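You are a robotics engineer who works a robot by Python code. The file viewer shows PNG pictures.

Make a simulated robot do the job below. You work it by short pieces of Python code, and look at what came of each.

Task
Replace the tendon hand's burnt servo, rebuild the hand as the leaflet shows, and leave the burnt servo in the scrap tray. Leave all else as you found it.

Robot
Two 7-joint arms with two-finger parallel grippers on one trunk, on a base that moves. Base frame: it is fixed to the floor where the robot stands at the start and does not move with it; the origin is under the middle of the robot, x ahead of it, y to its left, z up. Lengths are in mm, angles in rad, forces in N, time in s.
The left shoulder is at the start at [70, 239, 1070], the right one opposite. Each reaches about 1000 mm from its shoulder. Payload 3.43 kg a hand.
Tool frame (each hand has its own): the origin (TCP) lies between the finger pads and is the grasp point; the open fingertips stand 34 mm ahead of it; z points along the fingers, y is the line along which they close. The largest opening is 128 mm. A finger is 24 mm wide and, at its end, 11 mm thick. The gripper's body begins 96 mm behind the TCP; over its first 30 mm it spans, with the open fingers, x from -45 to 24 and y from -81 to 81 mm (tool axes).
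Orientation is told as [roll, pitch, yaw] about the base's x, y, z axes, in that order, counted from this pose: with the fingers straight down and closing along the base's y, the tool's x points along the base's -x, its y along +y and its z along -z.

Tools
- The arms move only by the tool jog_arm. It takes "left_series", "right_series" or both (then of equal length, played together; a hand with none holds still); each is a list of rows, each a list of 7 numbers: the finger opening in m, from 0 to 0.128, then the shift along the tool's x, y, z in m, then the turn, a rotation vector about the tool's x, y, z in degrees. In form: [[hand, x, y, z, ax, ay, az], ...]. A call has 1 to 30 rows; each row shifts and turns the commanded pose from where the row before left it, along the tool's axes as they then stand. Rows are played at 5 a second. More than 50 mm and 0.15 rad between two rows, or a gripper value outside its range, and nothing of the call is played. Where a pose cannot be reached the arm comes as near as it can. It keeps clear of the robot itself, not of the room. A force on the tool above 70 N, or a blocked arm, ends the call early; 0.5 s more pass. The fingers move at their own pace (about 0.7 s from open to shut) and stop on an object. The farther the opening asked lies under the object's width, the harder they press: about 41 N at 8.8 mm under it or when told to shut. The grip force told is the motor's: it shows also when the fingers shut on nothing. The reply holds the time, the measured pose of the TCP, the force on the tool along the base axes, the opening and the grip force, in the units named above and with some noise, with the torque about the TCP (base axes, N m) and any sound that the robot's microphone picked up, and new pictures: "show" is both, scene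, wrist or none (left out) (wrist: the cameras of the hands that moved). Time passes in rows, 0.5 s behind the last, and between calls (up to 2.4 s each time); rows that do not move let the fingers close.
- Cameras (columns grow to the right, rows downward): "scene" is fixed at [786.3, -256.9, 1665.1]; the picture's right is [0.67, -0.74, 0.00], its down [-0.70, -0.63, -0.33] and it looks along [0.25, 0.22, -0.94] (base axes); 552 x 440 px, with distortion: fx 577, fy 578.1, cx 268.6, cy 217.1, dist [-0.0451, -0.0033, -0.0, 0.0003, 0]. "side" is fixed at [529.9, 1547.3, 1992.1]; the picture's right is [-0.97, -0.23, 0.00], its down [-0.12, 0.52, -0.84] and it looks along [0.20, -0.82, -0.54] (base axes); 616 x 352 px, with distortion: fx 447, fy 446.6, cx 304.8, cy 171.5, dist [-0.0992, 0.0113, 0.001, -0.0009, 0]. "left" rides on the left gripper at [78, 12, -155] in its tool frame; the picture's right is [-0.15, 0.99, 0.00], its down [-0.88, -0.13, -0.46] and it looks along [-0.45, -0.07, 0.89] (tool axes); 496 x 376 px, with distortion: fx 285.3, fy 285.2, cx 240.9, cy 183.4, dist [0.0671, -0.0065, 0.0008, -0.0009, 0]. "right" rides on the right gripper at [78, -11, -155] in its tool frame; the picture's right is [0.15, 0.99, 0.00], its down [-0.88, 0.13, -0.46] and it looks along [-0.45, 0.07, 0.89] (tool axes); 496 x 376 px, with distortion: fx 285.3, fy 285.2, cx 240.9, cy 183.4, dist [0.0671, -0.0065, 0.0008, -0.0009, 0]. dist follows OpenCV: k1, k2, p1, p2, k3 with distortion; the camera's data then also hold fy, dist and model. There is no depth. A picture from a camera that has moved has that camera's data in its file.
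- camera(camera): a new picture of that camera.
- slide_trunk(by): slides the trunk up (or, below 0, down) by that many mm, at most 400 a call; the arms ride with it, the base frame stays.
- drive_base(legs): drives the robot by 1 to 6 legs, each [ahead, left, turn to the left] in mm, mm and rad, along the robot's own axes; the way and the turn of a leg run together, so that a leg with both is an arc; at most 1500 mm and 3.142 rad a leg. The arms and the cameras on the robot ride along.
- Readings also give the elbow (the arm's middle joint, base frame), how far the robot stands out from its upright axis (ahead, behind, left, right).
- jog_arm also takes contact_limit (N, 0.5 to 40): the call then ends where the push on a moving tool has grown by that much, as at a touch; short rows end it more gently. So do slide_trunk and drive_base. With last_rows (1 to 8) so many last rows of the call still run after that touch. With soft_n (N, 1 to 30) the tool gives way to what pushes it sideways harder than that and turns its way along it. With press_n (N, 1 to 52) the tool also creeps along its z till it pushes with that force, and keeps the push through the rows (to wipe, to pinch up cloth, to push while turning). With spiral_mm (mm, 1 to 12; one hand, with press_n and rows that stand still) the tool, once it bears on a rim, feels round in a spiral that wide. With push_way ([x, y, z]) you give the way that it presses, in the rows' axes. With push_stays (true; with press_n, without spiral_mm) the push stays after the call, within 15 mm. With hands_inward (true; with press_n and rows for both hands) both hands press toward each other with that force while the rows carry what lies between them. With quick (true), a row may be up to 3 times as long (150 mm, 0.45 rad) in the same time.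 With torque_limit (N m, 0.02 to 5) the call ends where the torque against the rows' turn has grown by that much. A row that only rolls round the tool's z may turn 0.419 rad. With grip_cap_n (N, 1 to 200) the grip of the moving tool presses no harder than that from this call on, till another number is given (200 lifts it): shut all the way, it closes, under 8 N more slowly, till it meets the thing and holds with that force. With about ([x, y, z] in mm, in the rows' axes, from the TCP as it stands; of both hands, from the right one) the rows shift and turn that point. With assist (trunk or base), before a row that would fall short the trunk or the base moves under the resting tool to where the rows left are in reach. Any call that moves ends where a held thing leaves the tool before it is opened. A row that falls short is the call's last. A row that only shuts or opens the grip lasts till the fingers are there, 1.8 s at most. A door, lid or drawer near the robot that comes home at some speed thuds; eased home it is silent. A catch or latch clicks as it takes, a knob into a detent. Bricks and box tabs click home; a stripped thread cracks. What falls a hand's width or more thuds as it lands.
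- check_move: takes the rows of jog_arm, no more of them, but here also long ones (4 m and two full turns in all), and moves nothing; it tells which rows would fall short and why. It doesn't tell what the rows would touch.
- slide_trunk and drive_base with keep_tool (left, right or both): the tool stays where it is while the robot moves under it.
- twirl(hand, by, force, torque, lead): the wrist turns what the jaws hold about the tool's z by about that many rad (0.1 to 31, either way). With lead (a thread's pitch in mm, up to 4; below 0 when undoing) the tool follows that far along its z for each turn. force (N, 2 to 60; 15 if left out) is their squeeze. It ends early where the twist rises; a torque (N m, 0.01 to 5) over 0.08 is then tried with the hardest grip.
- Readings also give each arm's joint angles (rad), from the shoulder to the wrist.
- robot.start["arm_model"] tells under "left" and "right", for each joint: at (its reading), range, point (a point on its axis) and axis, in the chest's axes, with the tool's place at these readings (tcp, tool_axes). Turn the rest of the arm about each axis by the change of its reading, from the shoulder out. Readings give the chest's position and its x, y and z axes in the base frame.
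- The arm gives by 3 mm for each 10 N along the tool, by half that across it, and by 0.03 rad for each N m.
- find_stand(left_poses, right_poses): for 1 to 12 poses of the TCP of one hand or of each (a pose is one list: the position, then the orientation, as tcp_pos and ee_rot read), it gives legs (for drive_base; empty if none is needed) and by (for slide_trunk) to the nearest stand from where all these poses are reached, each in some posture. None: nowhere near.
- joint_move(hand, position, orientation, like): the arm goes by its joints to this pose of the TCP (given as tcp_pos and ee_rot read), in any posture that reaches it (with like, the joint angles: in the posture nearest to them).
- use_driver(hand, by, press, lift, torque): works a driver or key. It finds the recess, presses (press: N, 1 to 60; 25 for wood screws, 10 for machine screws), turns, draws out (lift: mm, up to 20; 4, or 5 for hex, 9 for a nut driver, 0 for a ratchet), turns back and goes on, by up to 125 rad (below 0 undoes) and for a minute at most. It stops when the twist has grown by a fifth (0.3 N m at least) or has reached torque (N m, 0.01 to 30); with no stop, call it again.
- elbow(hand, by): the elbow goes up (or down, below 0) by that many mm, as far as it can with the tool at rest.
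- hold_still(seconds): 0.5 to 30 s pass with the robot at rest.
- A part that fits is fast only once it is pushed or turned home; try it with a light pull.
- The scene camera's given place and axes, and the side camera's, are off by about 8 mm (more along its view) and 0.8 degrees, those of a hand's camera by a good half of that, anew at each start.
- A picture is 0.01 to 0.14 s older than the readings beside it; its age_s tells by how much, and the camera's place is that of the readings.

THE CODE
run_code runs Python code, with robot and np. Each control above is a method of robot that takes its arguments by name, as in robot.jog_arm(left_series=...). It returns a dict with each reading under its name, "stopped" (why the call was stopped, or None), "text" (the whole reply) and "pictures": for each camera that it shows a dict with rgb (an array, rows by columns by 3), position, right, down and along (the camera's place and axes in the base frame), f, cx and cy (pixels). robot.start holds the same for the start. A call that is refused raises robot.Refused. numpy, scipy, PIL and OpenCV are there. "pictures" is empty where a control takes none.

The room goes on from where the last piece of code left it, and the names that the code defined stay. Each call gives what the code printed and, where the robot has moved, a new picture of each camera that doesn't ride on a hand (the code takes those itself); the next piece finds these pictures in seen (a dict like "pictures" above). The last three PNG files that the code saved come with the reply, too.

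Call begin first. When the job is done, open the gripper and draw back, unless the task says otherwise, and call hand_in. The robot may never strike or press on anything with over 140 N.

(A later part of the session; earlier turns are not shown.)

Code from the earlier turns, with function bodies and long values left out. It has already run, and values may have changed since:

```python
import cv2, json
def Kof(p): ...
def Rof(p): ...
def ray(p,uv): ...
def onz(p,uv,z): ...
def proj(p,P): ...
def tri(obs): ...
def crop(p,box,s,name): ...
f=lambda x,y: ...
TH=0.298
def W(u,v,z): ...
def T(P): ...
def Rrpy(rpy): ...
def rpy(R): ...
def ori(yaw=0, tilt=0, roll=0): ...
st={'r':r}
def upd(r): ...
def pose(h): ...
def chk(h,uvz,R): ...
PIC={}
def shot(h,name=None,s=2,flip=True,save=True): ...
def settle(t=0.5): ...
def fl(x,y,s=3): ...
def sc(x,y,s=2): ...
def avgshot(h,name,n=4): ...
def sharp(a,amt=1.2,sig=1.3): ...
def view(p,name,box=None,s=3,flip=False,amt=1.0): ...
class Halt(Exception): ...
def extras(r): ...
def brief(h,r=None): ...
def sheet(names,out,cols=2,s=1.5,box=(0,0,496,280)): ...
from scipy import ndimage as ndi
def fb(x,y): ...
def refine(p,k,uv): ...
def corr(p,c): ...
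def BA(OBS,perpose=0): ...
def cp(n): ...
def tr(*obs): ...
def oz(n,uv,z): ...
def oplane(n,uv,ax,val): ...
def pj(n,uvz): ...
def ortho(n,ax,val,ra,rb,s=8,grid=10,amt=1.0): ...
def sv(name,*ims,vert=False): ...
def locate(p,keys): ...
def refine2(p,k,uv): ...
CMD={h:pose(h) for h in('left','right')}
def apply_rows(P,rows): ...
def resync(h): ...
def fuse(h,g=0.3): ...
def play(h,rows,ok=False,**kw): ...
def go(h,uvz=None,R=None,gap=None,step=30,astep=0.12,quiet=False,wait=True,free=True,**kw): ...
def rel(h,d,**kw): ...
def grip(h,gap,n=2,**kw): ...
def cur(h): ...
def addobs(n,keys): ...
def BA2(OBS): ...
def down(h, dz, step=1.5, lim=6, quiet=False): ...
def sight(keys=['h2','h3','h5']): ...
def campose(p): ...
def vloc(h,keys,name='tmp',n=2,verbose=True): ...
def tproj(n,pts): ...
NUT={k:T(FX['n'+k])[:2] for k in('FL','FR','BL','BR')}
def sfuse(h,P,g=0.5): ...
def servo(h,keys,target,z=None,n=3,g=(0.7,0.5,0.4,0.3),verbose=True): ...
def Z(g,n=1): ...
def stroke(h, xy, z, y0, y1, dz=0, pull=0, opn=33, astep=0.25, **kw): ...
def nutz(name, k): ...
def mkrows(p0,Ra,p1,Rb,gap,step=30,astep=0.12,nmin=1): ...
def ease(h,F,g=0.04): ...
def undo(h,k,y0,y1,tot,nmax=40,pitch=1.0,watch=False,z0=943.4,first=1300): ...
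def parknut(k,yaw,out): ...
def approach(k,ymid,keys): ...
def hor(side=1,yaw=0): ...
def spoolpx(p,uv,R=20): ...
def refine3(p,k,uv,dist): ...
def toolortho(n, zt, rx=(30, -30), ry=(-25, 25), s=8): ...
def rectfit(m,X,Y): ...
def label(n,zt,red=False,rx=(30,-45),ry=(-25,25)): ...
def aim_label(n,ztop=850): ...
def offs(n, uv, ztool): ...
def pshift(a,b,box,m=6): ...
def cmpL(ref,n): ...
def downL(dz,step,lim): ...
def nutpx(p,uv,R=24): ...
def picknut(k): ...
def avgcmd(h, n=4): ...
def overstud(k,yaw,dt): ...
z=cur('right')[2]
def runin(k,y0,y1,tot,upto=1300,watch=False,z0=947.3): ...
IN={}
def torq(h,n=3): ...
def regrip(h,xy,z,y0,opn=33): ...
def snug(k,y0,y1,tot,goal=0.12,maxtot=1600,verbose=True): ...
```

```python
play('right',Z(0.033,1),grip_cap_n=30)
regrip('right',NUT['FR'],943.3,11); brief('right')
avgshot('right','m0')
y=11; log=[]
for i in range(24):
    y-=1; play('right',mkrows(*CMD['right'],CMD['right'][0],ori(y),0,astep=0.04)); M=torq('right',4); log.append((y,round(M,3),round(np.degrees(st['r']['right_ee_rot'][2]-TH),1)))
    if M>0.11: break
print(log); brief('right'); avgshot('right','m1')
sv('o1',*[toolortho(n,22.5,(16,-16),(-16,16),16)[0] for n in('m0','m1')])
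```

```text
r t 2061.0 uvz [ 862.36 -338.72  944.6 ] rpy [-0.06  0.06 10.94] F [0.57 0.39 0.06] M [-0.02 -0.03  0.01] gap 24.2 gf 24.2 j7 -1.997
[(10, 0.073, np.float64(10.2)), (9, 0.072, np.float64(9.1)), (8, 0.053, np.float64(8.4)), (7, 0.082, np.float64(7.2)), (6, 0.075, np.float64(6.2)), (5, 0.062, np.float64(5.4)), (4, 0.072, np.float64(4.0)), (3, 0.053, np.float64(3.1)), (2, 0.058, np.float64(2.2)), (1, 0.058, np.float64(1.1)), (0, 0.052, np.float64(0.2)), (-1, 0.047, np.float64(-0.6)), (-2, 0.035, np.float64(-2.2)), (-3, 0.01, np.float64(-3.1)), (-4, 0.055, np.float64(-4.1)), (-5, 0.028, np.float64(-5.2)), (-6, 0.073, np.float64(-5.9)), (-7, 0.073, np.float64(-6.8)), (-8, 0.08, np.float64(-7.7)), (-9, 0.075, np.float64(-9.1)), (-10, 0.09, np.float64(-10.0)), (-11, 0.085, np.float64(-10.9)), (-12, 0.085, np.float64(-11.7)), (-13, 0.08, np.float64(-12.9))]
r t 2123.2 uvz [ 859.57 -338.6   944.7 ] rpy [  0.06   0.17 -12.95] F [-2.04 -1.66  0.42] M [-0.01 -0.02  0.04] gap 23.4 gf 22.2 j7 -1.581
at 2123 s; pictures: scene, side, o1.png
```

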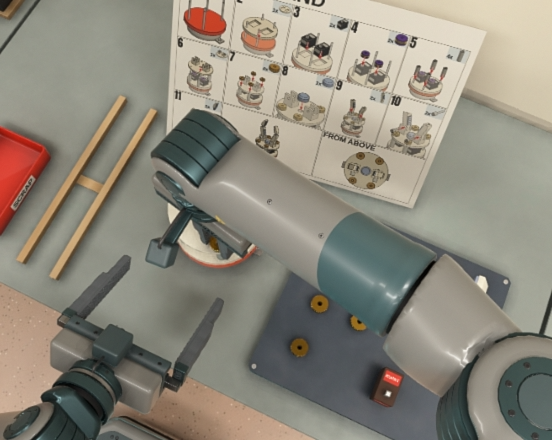

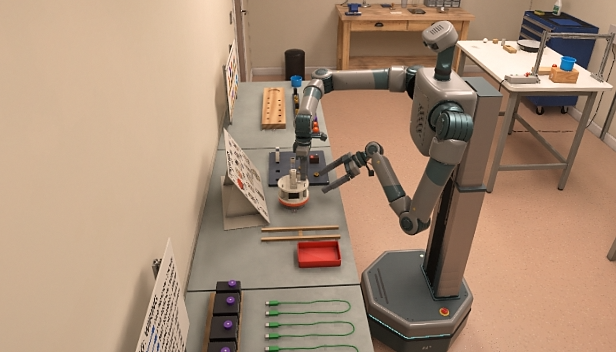

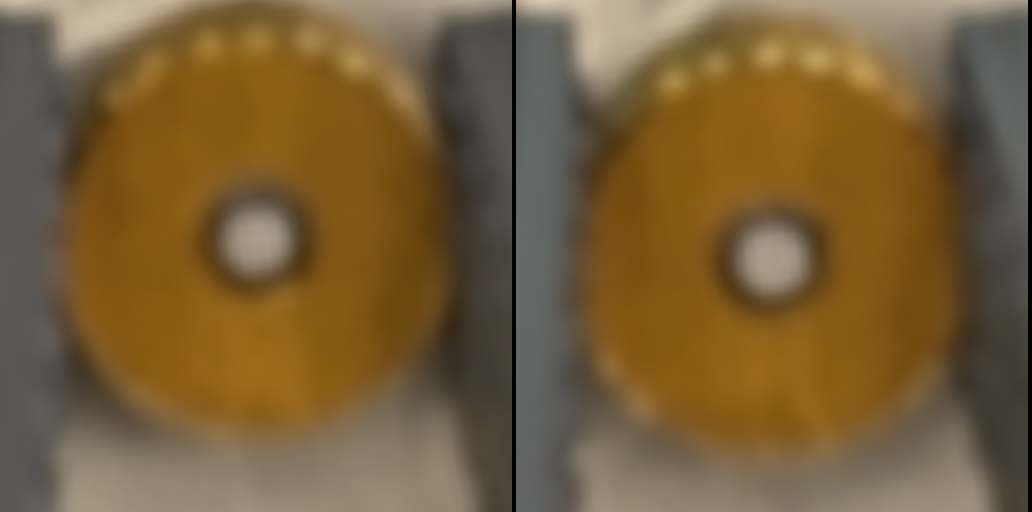

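```python
def settle(t=0.5):
    r=upd(robot.hold_still(seconds=t)); ex=extras(r)
    if ex: print('EXTRA(hold)',ex)
    return r
ims=[];imL=[]
def probe(y):
    r=play('right',mkrows(*CMD['right'],CMD['right'][0],ori(y),0,astep=0.04)); m=[r['right_wrist_torque'][2]]+[settle()['right_wrist_torque'][2] for i in range(5)]
    print(y,m,round(np.degrees(st['r']['right_ee_rot'][2]-TH),1),T(st['r']['right_mean force']),st['r']['right_finger_gap'])
    avgshot('right','m1',4); avgshot('left','m2',4)
    ims.append(sharp(toolortho('m1',22.5,(17,7),(-14,14),16)[0],1.5,10)); imL.append(sharp(ortho('m2',0,848,(-324,-352),(924,914),16,grid=0),1.5,10))
for y in(-13,-10,-7,-4,-7,-10,-13): probe(y)
sv('o1',np.concatenate(ims,0),np.concatenate(imL,0))
```

```text
-13 [0.06, 0.07, 0.01, 0.07, 0.05, 0.03] -12.9 [-2.13 -1.35  0.13] 23.4
-10 [-0.14, -0.07, -0.07, -0.05, -0.04, 0.0] -10.1 [-1.9  -1.43  0.31] 23.4
-7 [-0.19, -0.06, -0.03, -0.05, 0.01, -0.02] -6.9 [-2.53 -1.46  2.39] 23.4
-4 [-0.18, -0.09, -0.04, -0.02, 0.0, -0.04] -4.1 [-2.72 -1.42  1.85] 23.4
-7 [0.18, 0.08, 0.06, 0.01, 0.06, 0.1] -6.9 [ 1.25 -0.29  2.77] 23.4
-10 [0.18, 0.08, 0.05, 0.07, 0.07, 0.1] -10.0 [-2.35 -1.31  0.03] 23.4
-13 [0.2, 0.1, 0.09, 0.07, 0.04, 0.06] -12.8 [-2.07 -1.86  0.09] 23.4
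at 2146 s; pictures: scene, side, o1.png
```

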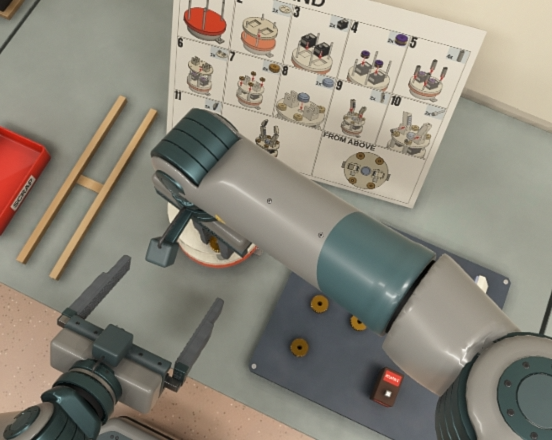

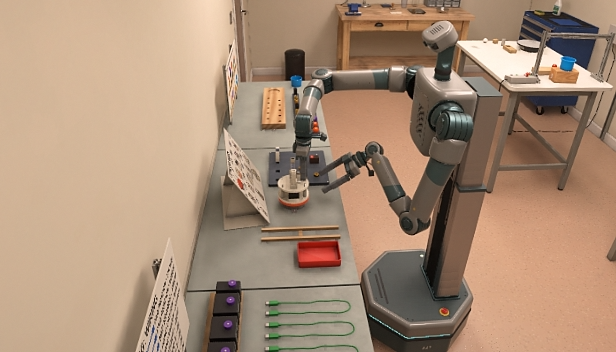

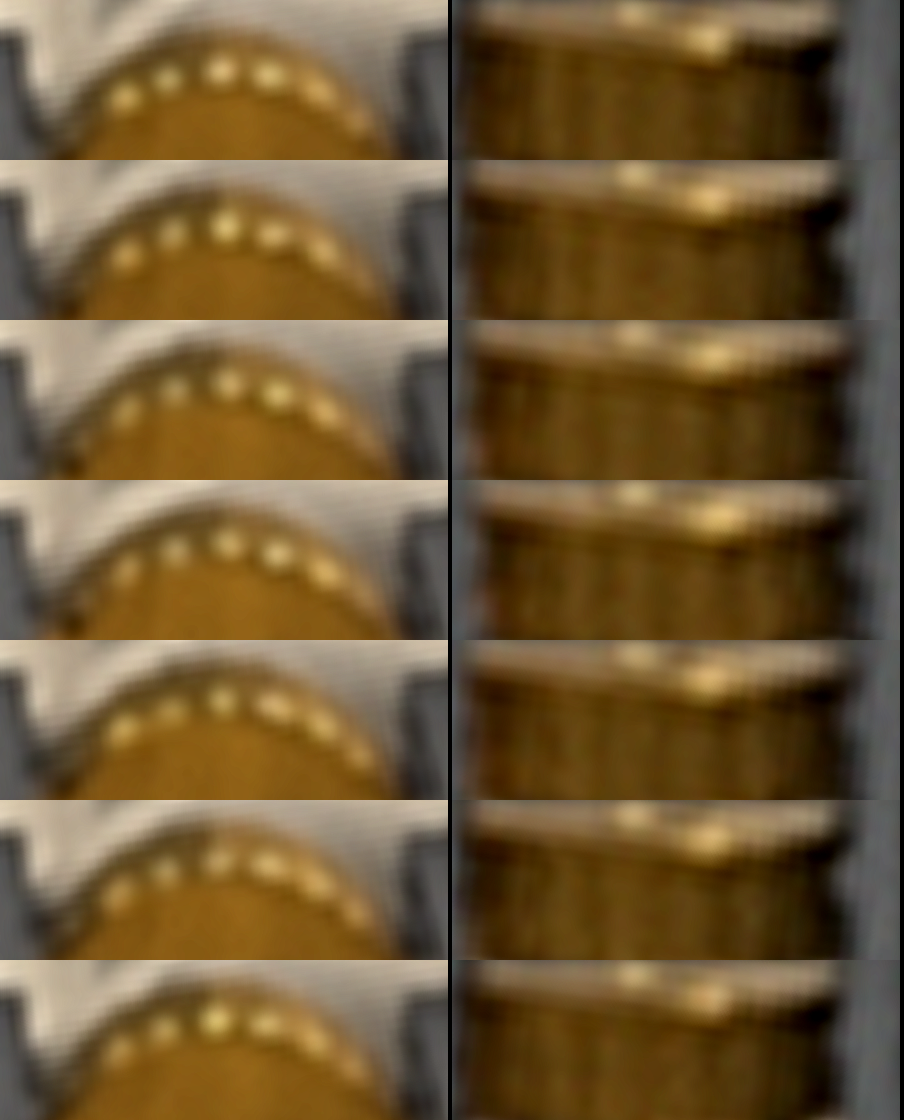

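```python
def turn(y,**kw):
    r=play('right',mkrows(*CMD['right'],CMD['right'][0],ori(y),0,astep=0.14),**kw); return r['right_wrist_torque'][2]
print(turn(3),turn(-5),turn(-13)); settle(1.5); brief('right')
rel('right',(0,0,2)); rel('right',(0,0,-2))
grip('right',35)
go('right',None,ori(-13),free=True); rel('right',(0,0,40),step=10,free=True)
avgshot('left','t0'); print(nutz('t0','FR')); sv('o1',ortho('t0',0,860,(-255,-380),(950,890),8))
```

```text
-0.16 0.24 0.16
r t 2150.0 uvz [ 860.81 -338.98  943.3 ] rpy [ -0.29   0.06 -12.72] F [ 0.96 -0.23  0.04] M [-0.04 -0.02  0.04] gap 23.4 gf 22.8 j7 -1.583
r t 2150.9 uvz [ 860.81 -338.98  943.4 ] rpy [ -0.29   0.06 -12.72] F [ 1.22  0.48 -5.13] M [ 0.01 -0.04  0.08] gap 23.4 gf 22.2 j7 -1.581
r t 2151.8 uvz [ 860.81 -338.98  943.3 ] rpy [ -0.29   0.06 -12.72] F [ 0.81 -0.11 -0.08] M [ 0.   -0.06  0.02] gap 23.4 gf 22.3 j7 -1.581
r t 2153.1 uvz [ 860.86 -339.84  943.9 ] rpy [ -0.29   0.06 -12.72] F [ 0.38 -0.43  0.24] M [-0.02  0.02 -0.04] gap 34.7 gf 0.0 j7 -1.583
r t 2153.9 uvz [ 860.89 -339.74  943.9 ] rpy [ -0.29   0.06 -12.72] F [ 0.34 -0.29 -0.1 ] M [-0.01 -0.03  0.  ] gap 34.7 gf 0.1 j7 -1.583
r t 2155.7 uvz [ 860.85 -337.84  984.  ] rpy [ -0.29   0.06 -12.72] F [0.11 0.01 0.1 ] M [-0.01  0.   -0.04] gap 34.7 gf 0.0 j7 -1.576
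(np.float64(921.9), np.float64(910.0))
at 2156 s; pictures: scene, side, o1.png
```

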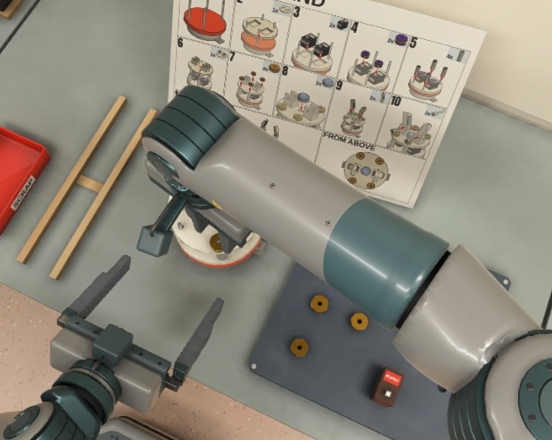

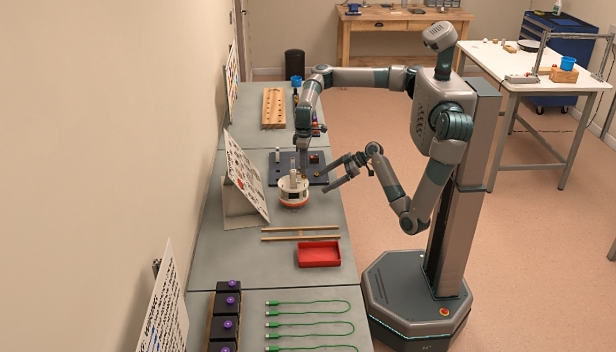

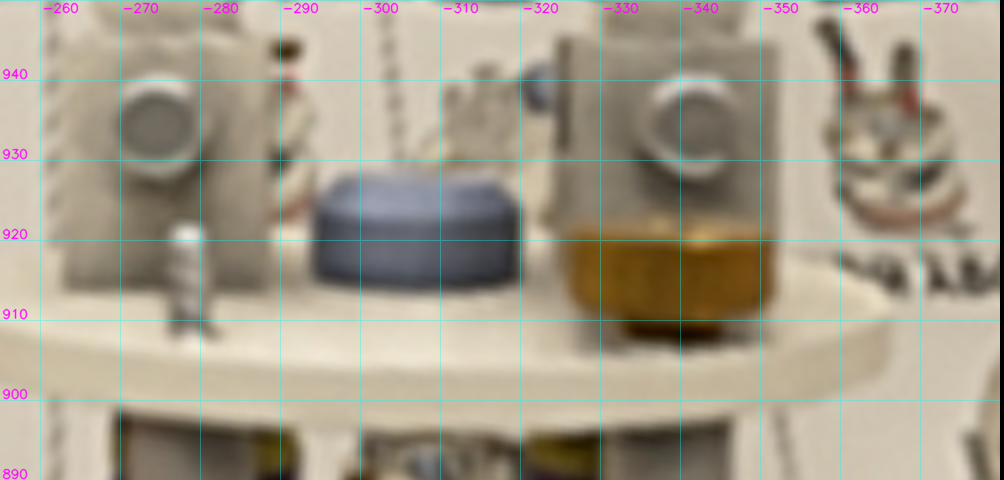

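```python
def startnut(k,y0,y1):
    h='right'
    dt=picknut(k); xy=overstud(k,y0,dt)
    ok=down(h,19,step=1.2,lim=2.2,quiet=True); brief(h); z=cur(h)[2]
    if ok or z>948.5: print('not down',z); raise Halt()
    go(h,(*NUT[k],z-0.3),ori(y1),astep=0.08,free=False,torque_limit=0.1,ok=True)
    for i in range(3):
        rel(h,(0,0,1.5)); F=st['r'][h+'_mean force'][2]
        if F<-4: break
    if F>-3: print('not caught'); raise Halt()
    rel(h,(0,0,947.0-cur(h)[2])); stroke.pull=0
    return abs(y1-y0)
def snug2(k,y0,y1,tot,goal=0.16,maxtot=1640):
    h='right'; log=[]; play(h,Z(0.033,1),grip_cap_n=30); M=0
    while tot<maxtot:
        z=max(947.3-tot/360,943.4); regrip(h,NUT[k],z,y0); y=y0
        while y>y1+0.01:
            d=min(y-y1,16 if M<0.08 else 8); y-=d; tot+=d
            Mp=M; M=turn(y); log.append((round(tot),M))
            if (M+Mp)/2>=goal or M>goal+0.06:
                print(log); brief(h); return tot
        ease(h,T(st['r'][h+'_contact_force']))
    print(log); brief(h); return tot
IN['BL']=startnut('BL',38,-38)
IN['BL']=runin('BL',38,-38,IN['BL'])
IN['BL']=snug2('BL',38,-38,IN['BL'])
```

```text
[234.3 154.4] [ 1.01 -2.47 -0.  ] [ 859.71 -493.99  874.28]
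   [238.  168.1] [0.96 0.45 0.  ] [ 860.14 -497.19  849.7 ]
   [238.2 167.6] [0.55 0.49 0.  ] [ 860.67 -497.16  849.5 ]
   [236.8 165.4] [-0.81 -0.65 -0.  ] [ 861.52 -495.81  850.66]
   [237.3 166.4] [-0.22 -0.22 -0.  ] [ 861.08 -496.22  850.46]
r t 2171.8 uvz [ 861.68 -495.54  851.1 ] rpy [ 0.23 -0.06 -0.29] F [0.31 0.15 0.5 ] M [-0.02 -0.03  0.02] gap 28.7 gf 0.0 j7 -2.037
r t 2173.5 uvz [ 862.27 -494.99  851.1 ] rpy [ 0.23 -0.06 -0.29] F [ 0.11 -0.58  0.3 ] M [ 0.02 -0.09  0.02] gap 23.5 gf 15.9 j7 -2.04
r t 2175.4 uvz [ 861.03 -495.97  858.5 ] rpy [ 0.23  0.06 -0.29] F [-0.04  0.1  -1.26] M [-0.01 -0.02  0.02] gap 23.5 gf 16.3 j7 -2.037
held [238.  166.6] tool offset [ 0.08  0.3  -0.  ]
   cmd offset [ 0.24 -0.84 -0.33] [0.39 0.49 0.23]
r t 2192.9 uvz [ 955.93 -277.92  961.  ] rpy [ 0.11 -0.06 37.93] F [ 0.23  0.25 -0.29] M [-0.01 -0.03 -0.03] gap 23.5 gf 16.0 j7 -2.721
r t 2207.6 uvz [ 956.6  -278.12  945.9 ] rpy [-0.11 -0.23 37.93] F [ 3.35 -0.84  4.4 ] M [-0.03 -0.03 -0.02] gap 23.5 gf 16.2 j7 -2.726
r t 2212.1 uvz [ 957.62 -279.9   946.5 ] rpy [  0.    -0.52 -37.93] F [ 1.16 -4.22  4.03] M [-0.21 -0.02  0.05] gap 23.5 gf 15.8 j7 -1.405
r t 2213.1 uvz [ 957.6 -280.   946.5] rpy [  0.11  -0.52 -37.93] F [ 4.   -3.49  1.39] M [-0.23 -0.04  0.  ] gap 23.5 gf 15.8 j7 -1.4
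r t 2214.0 uvz [ 957.62 -279.9   946.5 ] rpy [  0.    -0.52 -37.93] F [ 2.02 -3.68  0.15] M [-0.19 -0.07 -0.04] gap 23.5 gf 15.3 j7 -1.401
r t 2214.8 uvz [ 957.62 -279.9   946.5 ] rpy [ -0.11  -0.34 -38.04] F [ 2.11 -3.54 -3.3 ] M [-0.19 -0.04 -0.01] gap 23.5 gf 15.2 j7 -1.401
r t 2215.6 uvz [ 957.62 -279.9   946.5 ] rpy [ -0.11  -0.4  -38.04] F [ 2.67 -3.28 -3.92] M [-0.17 -0.05 -0.04] gap 23.5 gf 15.8 j7 -1.401
152 M 0.03 F0 [ 2.15 -5.26  0.  ] gap 24.2 gf 13.3 z 946.3 
456 M 0.04 F0 [ 0.07 -1.8   0.2 ] gap 24.1 gf 13.3 z 946.6 
760 M -0.02 F0 [ 0.47 -1.19  0.4 ] gap 24.0 gf 13.1 z 946.4 
1064 M -0.01 F0 [ 0.91 -1.12 -0.1 ] gap 23.8 gf 15.0 z 945.4 
[(1308, 0.03), (1324, 0.06), (1340, 0.05), (1356, 0.08), (1364, 0.08), (1368, 0.1), (1376, 0.07), (1392, 0.15), (1400, 0.11), (1408, 0.12), (1416, 0.15), (1424, 0.12), (1432, 0.06), (1444, 0.04), (1460, 0.21), (1468, 0.15)]
r t 2357.7 uvz [ 955.98 -278.77  943.9 ] rpy [ 0.    0.17 14.55] F [-0.62  2.07  2.3 ] M [-0.07 -0.06  0.15] gap 23.5 gf 24.6 j7 -2.325
at 2358 s; pictures: scene, side
```

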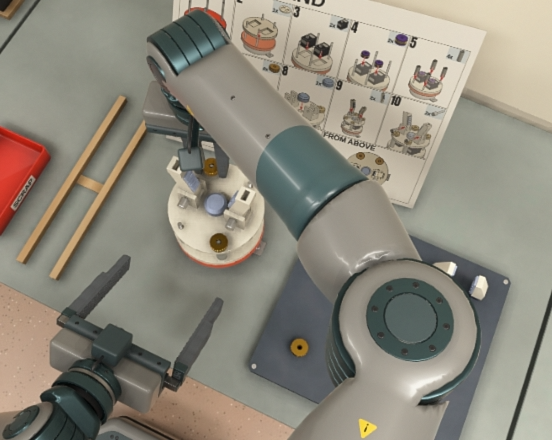

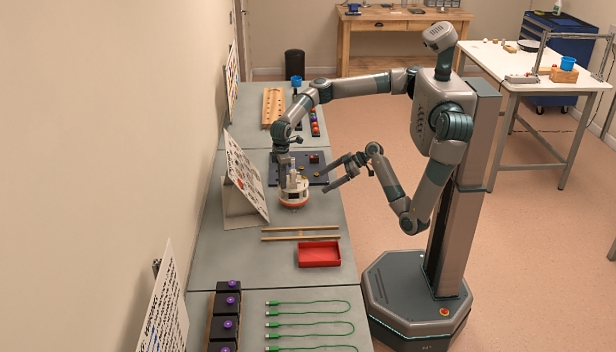

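```python
def extra(k,y0,y1,deg):
    h='right'; log=[]
    y=round(np.degrees(rpy(CMD[h][1])[2]-TH))
    while deg>0:
        if y-8<y1: regrip(h,NUT[k],943.4,y0); y=y0
        y-=8; deg-=8; IN[k]+=8; M=turn(y); log.append((round(IN[k]),M))
        if M>0.27: break
    print(log); settle(1.0)
    grip(h,35); rel(h,(0,0,40),step=10,free=True)
extra('BL',38,-38,40)
IN['FL']=startnut('FL',37,-11)
IN['FL']=runin('FL',37,-11,IN['FL'],watch=True)
IN['FL']=snug2('FL',37,-11,IN['FL'])
```

```text
[(1476, 0.18), (1484, 0.19), (1492, 0.2), (1500, 0.24), (1508, 0.24)]
r t 2364.1 uvz [ 956.75 -280.37  945.  ] rpy [ -0.23   0.23 -25.78] F [-0.29 -0.14 -0.23] M [ 0.    0.01 -0.02] gap 34.7 gf 0.0 j7 -1.621
r t 2365.9 uvz [ 957.37 -278.68  983.3 ] rpy [ -0.23   0.23 -25.78] F [ 0.43  0.05 -0.01] M [-0.02 -0.04  0.01] gap 34.7 gf 0.0 j7 -1.611
   [239.7 153.4] [-0.33  1.32 -0.  ] [ 790.94 -496.56  873.89]
   [237.9 167.9] [0.83 0.37 0.01] [ 790.26 -495.65  852.64]
   [238.  167.3] [0.36 0.33 0.  ] [ 790.7  -495.59  852.54]
   [237.9 166.6] [-0.1   0.23 -0.  ] [ 790.02 -494.45  852.47]
r t 2380.9 uvz [ 792.22 -495.54  852.5 ] rpy [-0.06 -0.29  0.  ] F [ 0.01  0.21 -0.15] M [-0.01  0.    0.06] gap 28.7 gf 0.1 j7 -1.868
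r t 2382.4 uvz [ 791.91 -495.87  852.4 ] rpy [ 0.06 -0.29  0.  ] F [ 0.38 -0.34  0.09] M [-0.06 -0.05 -0.02] gap 24.2 gf 13.8 j7 -1.868
r t 2383.9 uvz [ 791.62 -495.46  859.3 ] rpy [ 0.06 -0.17  0.  ] F [-0.22 -0.01  0.07] M [-0.04 -0.01 -0.02] gap 24.2 gf 13.7 j7 -1.866
held [237.9 165.9] tool offset [ 0.59  0.17 -0.  ]
   cmd offset [-0.22  0.38  0.55] [0.6  0.48 0.4 ]
r t 2400.5 uvz [ 860.35 -278.17  961.8 ] rpy [-0.29 -0.06 36.9 ] F [ 0.57 -0.21 -0.45] M [-0.03 -0.05 -0.01] gap 24.2 gf 13.9 j7 -2.403
r t 2414.2 uvz [ 860.85 -277.9   948.5 ] rpy [-0.29 -0.11 36.9 ] F [ 0.85 -1.84  7.01] M [-0.05 -0.    0.  ] gap 24.2 gf 13.8 j7 -2.409
r t 2417.4 uvz [ 860.8  -278.72  947.6 ] rpy [  0.11   0.   -10.71] F [ 2.53 -0.32  5.78] M [-0.   -0.07 -0.04] gap 24.1 gf 13.7 j7 -1.587
r t 2418.1 uvz [ 860.8  -278.72  947.6 ] rpy [  0.11   0.   -10.71] F [ 2.28 -0.81  4.35] M [-0.04 -0.08 -0.02] gap 24.1 gf 13.0 j7 -1.587
r t 2419.0 uvz [ 860.8  -278.72  947.6 ] rpy [  0.11   0.   -10.71] F [ 3.24 -1.59 -0.22] M [-0.03 -0.07  0.02] gap 24.1 gf 13.5 j7 -1.583
r t 2419.8 uvz [ 860.8  -278.72  947.6 ] rpy [  0.11   0.   -10.71] F [ 3.09 -0.25 -2.22] M [ 0.07 -0.14  0.03] gap 24.1 gf 13.0 j7 -1.583
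not caught
Traceback (most recent call last):
  File "code86", line 12, in <module>
    IN['FL']=startnut('FL',37,-11)
             ~~~~~~~~^^^^^^^^^^^^^
  File "code85", line 11, in startnut
    if F>-3: print('not caught'); raise Halt()
                                  ^^^^^^^^^^^^
Halt
at 2420 s; pictures: scene, side
```

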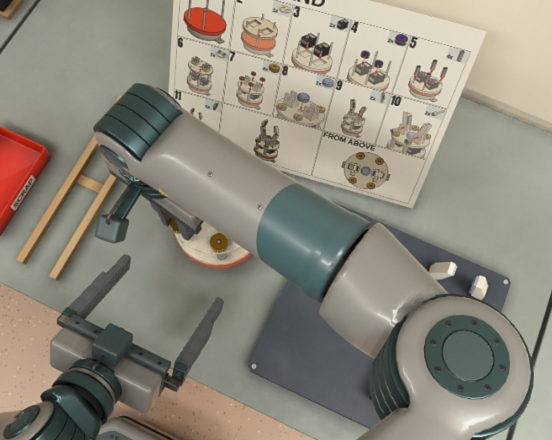

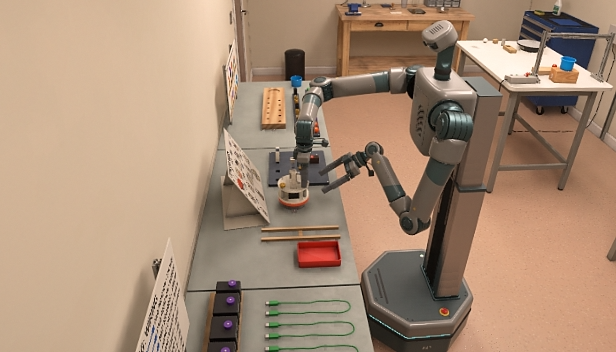

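```python
rel('right',(0,0,1.5)); F=st['r']['right_mean force'][2]
if F>-4: raise Halt()
rel('right',(0,0,-1.8)); stroke.pull=0; ease('right',T(st['r']['right_mean force']),0.1)
IN['FL']=runin('FL',37,-11,48,watch=True)
IN['FL']=snug2('FL',37,-11,IN['FL'])
```

```text
r t 2420.7 uvz [ 860.8  -278.72  947.6 ] rpy [  0.11   0.11 -10.83] F [ 3.43  1.06 -6.6 ] M [-0.01 -0.12 -0.05] gap 24.1 gf 13.2 j7 -1.583
r t 2421.6 uvz [ 860.8  -278.72  947.6 ] rpy [  0.11   0.11 -10.83] F [ 3.23  0.53 -2.78] M [ 0.01 -0.1  -0.02] gap 24.1 gf 13.4 j7 -1.583
96 M 0.0 F0 [ 0.41 -1.38  1.9 ] gap 23.8 gf 15.5 z 947.8 [926.  913.1]
288 M 0.03 F0 [ 1.8  -1.29 -0.3 ] gap 24.1 gf 15.3 z 947.6 [925.3 912.5]
480 M 0.04 F0 [-0.51  2.77  0.3 ] gap 24.0 gf 13.3 z 946.3 [924.7 912. ]
672 M 0.0 F0 [ 1.05 -0.32  1.  ] gap 23.6 gf 15.8 z 945.9 [924.  911.5]
864 M 0.0 F0 [ 2.85 -0.25  0.1 ] gap 24.2 gf 14.1 z 945.3 [923.3 910.9]
1056 M 0.05 F0 [-0.15  0.88  0.4 ] gap 23.8 gf 14.9 z 944.3 [923.  910.5]
1248 M 0.02 F0 [ 1.73 -0.84 -0.9 ] gap 24.0 gf 15.6 z 944.4 [922.7 910.3]
[(1312, 0.05), (1328, 0.02), (1344, 0.04), (1360, 0.0), (1376, 0.02), (1392, 0.05), (1408, 0.0), (1424, 0.02), (1440, 0.03), (1456, 0.06), (1472, 0.11), (1480, 0.11), (1488, 0.07), (1504, 0.14), (1512, 0.12), (1520, 0.15), (1528, 0.13), (1536, 0.09), (1544, 0.17), (1552, 0.2)]
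r t 2601.0 uvz [ 859.98 -278.68  943.4 ] rpy [ 0.17  0.11 21.37] F [ 0.65 -1.98 -0.4 ] M [-0.05 -0.03  0.2 ] gap 23.6 gf 23.2 j7 -2.143
at 2601 s; pictures: scene, side
```

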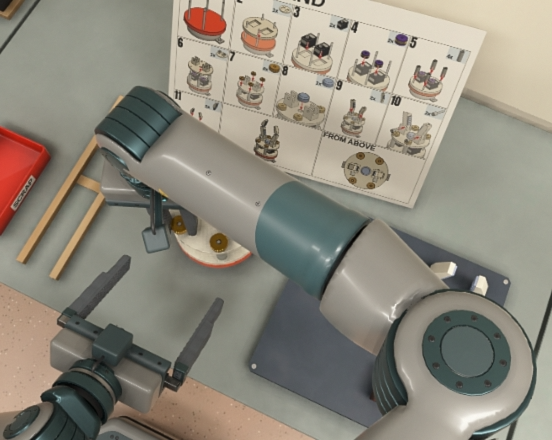

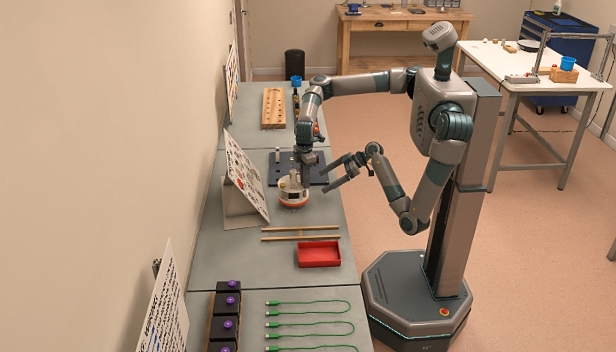

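```python
extra('FL',37,-11,32)
def startnut(k,y0,y1):
    h='right'
    dt=picknut(k); xy=overstud(k,y0,dt)
    ok=down(h,19,step=1.2,lim=2.2,quiet=True); brief(h); z=cur(h)[2]
    if ok or z>948.5: print('not down',z); raise Halt()
    go(h,(*NUT[k],z-0.3),ori(y1),astep=0.08,free=False,torque_limit=0.1,ok=True)
    for i in range(4):
        rel(h,(0,0,1.5)); F=st['r'][h+'_mean force'][2]
        if F<-4: break
    if F>-3.5: print('not caught'); raise Halt()
    rel(h,(0,0,-1.5)); stroke.pull=0; ease(h,T(st['r'][h+'_mean force']),0.1)
    return abs(y1-y0)
IN['BR']=startnut('BR',38,-38)
IN['BR']=runin('BR',38,-38,IN['BR'])
IN['BR']=snug2('BR',38,-38,IN['BR'])
```

```text
[(1560, 0.22), (1568, 0.11), (1576, 0.18), (1584, 0.24)]
r t 2607.4 uvz [ 861.71 -279.53  942.9 ] rpy [  0.34   0.57 -10.71] F [-0.32  0.38 -0.35] M [-0.01  0.01 -0.01] gap 34.5 gf 0.1 j7 -1.593
r t 2609.2 uvz [ 861.41 -278.8   984.  ] rpy [  0.11  -0.11 -10.66] F [ 0.   -0.26 -0.31] M [-0.    0.02  0.  ] gap 34.5 gf 0.1 j7 -1.574
   [238. 154.] [0.33 0.17 0.  ] [ 860.77 -558.27  875.87]
   [237.3 167.9] [ 0.9  -0.03  0.  ] [ 861.03 -559.31  851.32]
   [237.4 167.7] [0.75 0.03 0.  ] [ 861.04 -559.42  851.43]
   [237.5 167.8] [0.76 0.05 0.  ] [ 861.03 -559.42  851.43]
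   [237.7 166.3] [-0.32  0.03 -0.  ] [ 860.94 -558.72  851.98]
r t 2624.1 uvz [ 860.73 -559.27  851.2 ] rpy [ 0.    0.06 -0.23] F [ 0.13  0.14 -0.1 ] M [-0.01  0.   -0.01] gap 29.7 gf 0.0 j7 -2.162
r t 2625.8 uvz [ 861.67 -558.93  853.2 ] rpy [ 0.11  0.23 -0.17] F [-0.24  0.14  0.68] M [-0.03 -0.    0.02] gap 23.7 gf 15.4 j7 -2.168
r t 2627.3 uvz [ 860.92 -557.97  860.  ] rpy [ 0.11  0.23 -0.17] F [-0.19  0.37 -0.1 ] M [ 0.02 -0.01  0.  ] gap 23.7 gf 15.3 j7 -2.166
held [237.8 166.4] tool offset [0.23 0.1  0.  ]
   cmd offset [ 0.62 -0.41  0.22] [1.13 0.64 0.27]
r t 2644.5 uvz [ 955.58 -339.01  960.3 ] rpy [-0.17 -0.06 38.04] F [-0.05 -0.22 -0.76] M [-0.02 -0.    0.02] gap 23.7 gf 15.2 j7 -2.752
r t 2656.0 uvz [ 956.73 -338.    947.8 ] rpy [-0.23 -0.06 38.04] F [ 0.34 -1.07  4.41] M [-0.02  0.03 -0.06] gap 23.7 gf 15.2 j7 -2.758
r t 2660.4 uvz [ 956.41 -339.37  947.2 ] rpy [  0.06  -0.06 -37.99] F [ 1.72 -2.65  5.21] M [ 0.01 -0.01  0.  ] gap 23.7 gf 15.2 j7 -1.438
r t 2661.4 uvz [ 956.41 -339.37  947.2 ] rpy [  0.06  -0.06 -38.16] F [ 1.69 -2.36  1.13] M [ 0.08 -0.1   0.01] gap 23.7 gf 15.0 j7 -1.433
r t 2662.3 uvz [ 956.41 -339.37  947.2 ] rpy [  0.06  -0.06 -38.16] F [ 2.28 -1.62 -0.79] M [ 0.08 -0.12 -0.01] gap 23.7 gf 15.3 j7 -1.431
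r t 2663.2 uvz [ 956.41 -339.37  947.2 ] rpy [  0.06  -0.06 -38.16] F [ 2.11 -1.55 -4.09] M [ 0.1  -0.09 -0.04] gap 23.7 gf 15.4 j7 -1.429
r t 2664.0 uvz [ 956.41 -339.37  947.3 ] rpy [  0.06  -0.06 -38.16] F [ 2.67 -1.04 -3.22] M [ 0.07 -0.07  0.  ] gap 23.7 gf 15.7 j7 -1.431
152 M 0.04 F0 [ 1.87 -2.77 -0.1 ] gap 24.3 gf 13.7 z 946.2 
456 M 0.05 F0 [-0.03 -0.1   0.  ] gap 24.5 gf 14.5 z 944.7 
760 M 0.04 F0 [-0.6   0.08 -3.7 ] gap 23.8 gf 15.0 z 944.6 
1064 M 0.01 F0 [-3.2  -2.26  0.6 ] gap 23.5 gf 15.4 z 944.3 
[(1308, 0.02), (1324, 0.04), (1340, 0.03), (1356, 0.01), (1368, 0.03), (1384, 0.01), (1400, -0.02), (1416, 0.03), (1432, 0.09), (1440, 0.09), (1444, 0.08), (1452, 0.05), (1468, 0.11), (1476, 0.16), (1484, 0.14), (1492, 0.12), (1500, 0.18), (1508, 0.17)]
r t 2807.2 uvz [ 954.71 -338.11  944.7 ] rpy [  0.11  -0.11 -25.55] F [-0.03  1.26  2.8 ] M [-0.05  0.01  0.17] gap 23.5 gf 23.7 j7 -1.653
at 2807 s; pictures: scene, side
```

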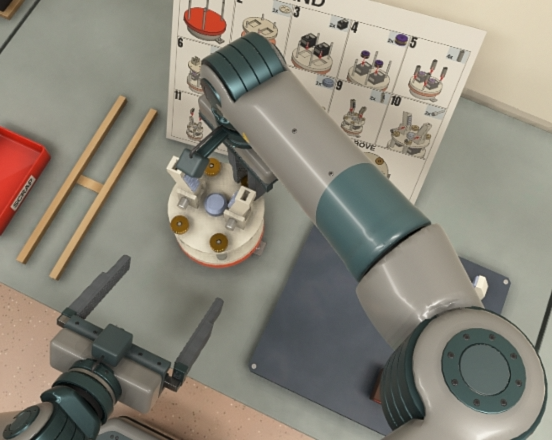

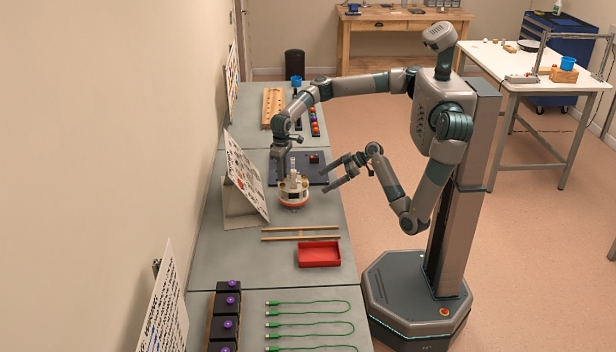

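```python
extra('BR',38,-38,32)
approach('FR',0,['nFR','nFL'])
regrip('right',NUT['FR'],943.4,0); print([turn(y) for y in(-6,-12)]); settle(1.0)
grip('right',35); rel('right',(0,0,40),step=10,free=True)
go('right',(*cur('right')[:2],1060))
go('right',(925,-309,1060),ori(0),gap=100); vloc('right',['nFL','nFR','nBL','nBR'],'d5')
avgshot('left','e3'); view(PIC['e3'],'t1',(120,60,380,260),4,True); view(PIC['d5'],'t2',(130,0,370,200),4)
print(nutz('e3','FR'),nutz('e3','FL'))
```

```text
[(1516, 0.21), (1524, 0.08), (1532, 0.2), (1540, 0.21)]
r t 2816.2 uvz [ 955.71 -340.62  942.8 ] rpy [ 0.11  0.29 14.09] F [ 0.16 -0.23  0.04] M [-0.02 -0.01  0.  ] gap 34.6 gf 0.1 j7 -2.347
r t 2818.0 uvz [ 955.68 -339.35  984.1 ] rpy [ 0.11  0.29 14.09] F [-0.25 -0.13 -0.01] M [ 0.02  0.   -0.02] gap 34.6 gf 0.1 j7 -2.337
   sight [ 859.84 -336.58  973.69] err [-0.05 -2.04]
   sight [ 859.98 -338.42  974.12] err [-0.19 -0.2 ]
   sight [ 859.32 -340.06  956.77] err [0.47 1.44]
   sight [ 859.9  -339.52  956.75] err [-0.1  0.9]
r t 2833.3 uvz [ 860.69 -337.69  944.4 ] rpy [-0.06 -0.23  0.11] F [-0.16  0.14  0.17] M [ 0.02 -0.01  0.01] gap 34.6 gf 0.1 j7 -1.812
[0.04, 0.18]
r t 2839.1 uvz [ 860.08 -338.65  944.7 ] rpy [  0.17  -0.06 -12.15] F [ 0.09 -0.13 -0.02] M [-0.01  0.03 -0.02] gap 34.6 gf 0.0 j7 -1.604
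r t 2841.0 uvz [ 860.83 -339.93  984.  ] rpy [  0.17  -0.06 -12.15] F [-0.04 -0.45 -0.09] M [-0.04  0.    0.01] gap 34.6 gf 0.1 j7 -1.597
r t 2842.7 uvz [ 861.19 -337.74 1060.1 ] rpy [  0.17  -0.06 -12.15] F [-0.12  0.27  0.41] M [ 0.   -0.03 -0.01] gap 34.6 gf 0.0 j7 -1.588
r t 2844.4 uvz [ 924.39 -309.45 1061.5 ] rpy [-0.11 -0.06  0.06] F [-0.16 -0.17 -0.18] M [-0.05  0.01  0.04] gap 99.3 gf 0.1 j7 -1.962
   nFL [281.3  55.6] [0.22 0.8 ]
   nFR [216.2  44.4] [0.24 0.46]
   nBL [262.  152.9] [0.46 0.84]
   nBR [206.4 144.8] [0.55 0.76]
  by sight [ 924.51 -308.47 1059.99] cmd [ 924.83 -309.12 1060.43]
(np.float64(921.7), np.float64(910.0)) (np.float64(921.6), np.float64(909.9))
at 2844 s; pictures: scene, side, t1.png, t2.png
```

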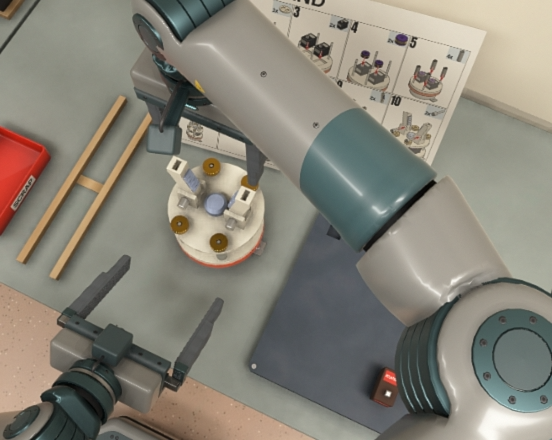

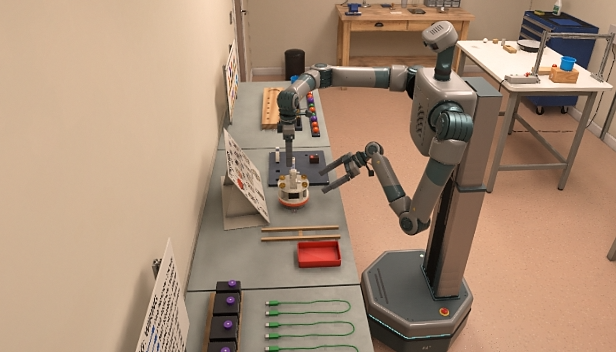

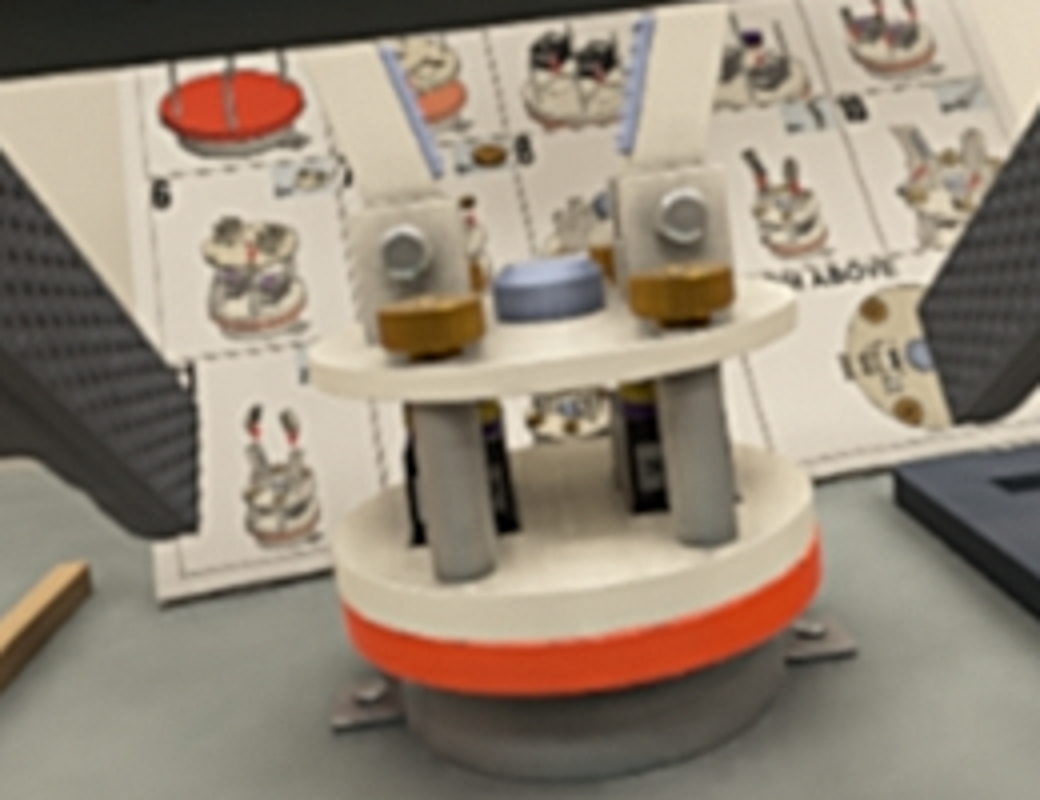

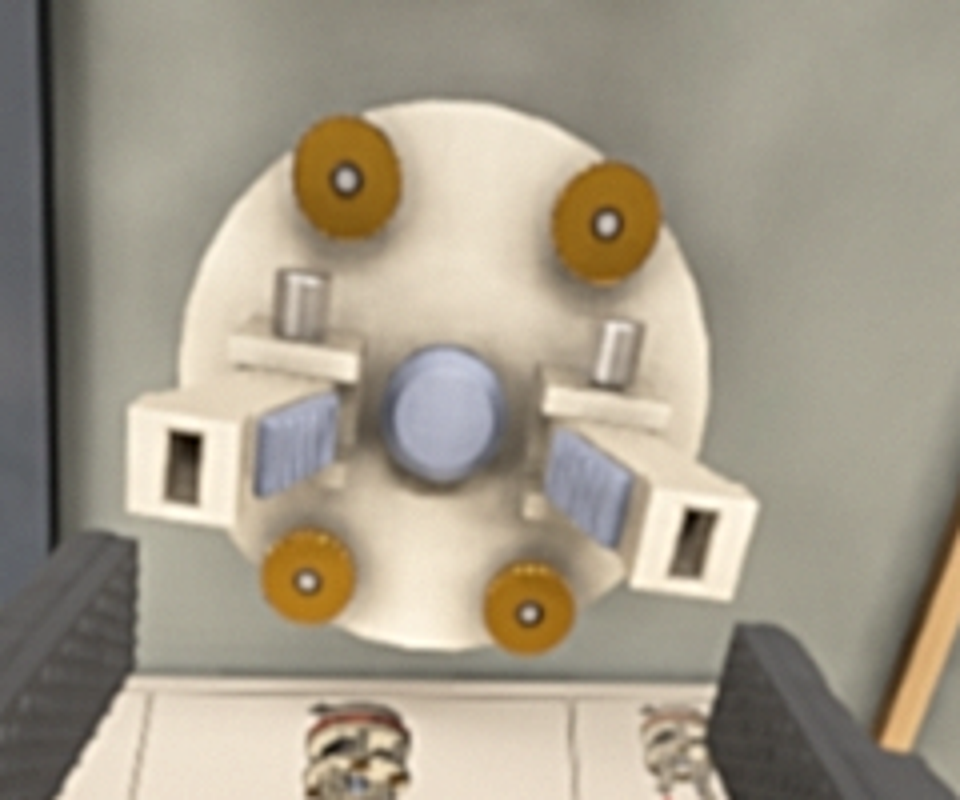

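```python
def slots(n):
    p=PIC[n]; off=p['sight']-T(campose(p)[0]); out=[]
    for v in(-260.2,-357.3):
        im=ortho(n,2,1000,(v+8,v-8),(920,896),10,grid=0,amt=0).astype(float).mean(2); m=im<(np.percentile(im,90)+im.min())/2+25
        m[:12]=0;m[-12:]=0;m[:,:15]=0;m[:,-15:]=0
        lab,k=ndi.label(m); m=lab==np.bincount(lab[m]).argmax(); y,x=ndi.center_of_mass(m); out.append([920-y/10+off[0],v+8-x/10+off[1]])
    return np.array(out)
go('right',(960,-309,1060)); vloc('right',['nFL','nBL','nBR'],'d6',verbose=False)
print(slots('d2'),slots('d6'))
go('right',(960,-500,1065),gap=42)
go('right',(976.5,-638.7,960),ori(-90.2))
go('right',(976.5,-638.7,900),step=15,contact_limit=4)
servo('right',['h2','h5'],(976.5,-638.8),n=2)
go('right',(976.5,-638.8,865.6),step=6,contact_limit=3,free=False)
servo('right',['h2','h5'],(976.5,-638.8),n=2,g=(.5,.4))
vloc('right',['h2','h5'],'t2')
grip('right',24); grip('right',0,n=3,grip_cap_n=30)
vloc('right',['h2','h5'],'t3')
sv('o1',*[cv2.resize(sharp(PIC[n]['rgb'][120:220,200:280]),None,fx=6,fy=6,interpolation=cv2.INTER_CUBIC) for n in('tipL_mat','t2','t3')])
```

```text
r t 2845.8 uvz [ 958.89 -306.44 1057.6 ] rpy [-0.11  0.    0.  ] F [-0.29 -0.25 -0.3 ] M [-0.02 -0.    0.03] gap 99.3 gf 0.0 j7 -2.068
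[[ 907.76 -260.58]
 [ 907.5  -357.11]] [[ 908.33 -261.35]
 [ 908.01 -357.43]]
r t 2848.2 uvz [ 961.31 -501.55 1064.3 ] rpy [-0.29  0.    0.06] F [ 0.01 -0.12 -0.16] M [0.02 0.03 0.  ] gap 41.6 gf 0.0 j7 -2.272
r t 2852.1 uvz [ 975.63 -639.54  961.9 ] rpy [ -0.17  -0.29 -90.3 ] F [ 0.38 -0.01 -0.03] M [ 0.01 -0.   -0.04] gap 41.6 gf 0.0 j7 -0.99
r t 2855.5 uvz [ 975.9 -639.   899.6] rpy [ -0.17  -0.29 -90.3 ] F [ 0.14  0.03 -0.04] M [-0.02 -0.02 -0.01] gap 41.6 gf 0.0 j7 -1.011
   sight [ 976.25 -639.02  898.4 ] err [0.25 0.22]
   sight [ 976.74 -638.97  899.63] err [-0.24  0.17]
r t 2859.8 uvz [ 976.79 -639.48  866.2 ] rpy [ -0.17  -0.4  -90.3 ] F [0.02 0.15 0.16] M [-0.02 -0.02 -0.02] gap 41.6 gf 0.1 j7 -1.028
   sight [ 976.88 -639.34  866.34] err [-0.38  0.54]
   sight [ 976.91 -639.46  866.44] err [-0.41  0.66]
   h2 [258.3  18.1] [ 0.85 -1.43]
   h5 [128.2 131.2] [0.79 0.59]
  by sight [ 976.16 -638.73  865.97] cmd [ 976.55 -638.85  865.55]
r t 2862.9 uvz [ 977.21 -638.46  865.6 ] rpy [ -0.23  -0.17 -90.3 ] F [-0.23 -0.27 -0.01] M [-0.01  0.01  0.04] gap 24.3 gf 0.1 j7 -1.031
r t 2864.5 uvz [ 976.22 -637.94  866.3 ] rpy [ -0.23  -0.06 -90.3 ] F [ 0.24 -0.41 -0.26] M [-0.05 -0.   -0.01] gap 17.3 gf 27.0 j7 -1.031
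   h2 [258.1  19.5] [ 1.48 -1.4 ]
   h5 [128.2 131.6] [1.18 0.16]
  by sight [ 976.34 -638.29  865.37] cmd [ 976.55 -638.85  865.55]
at 2864 s; pictures: scene, side, o1.png
```

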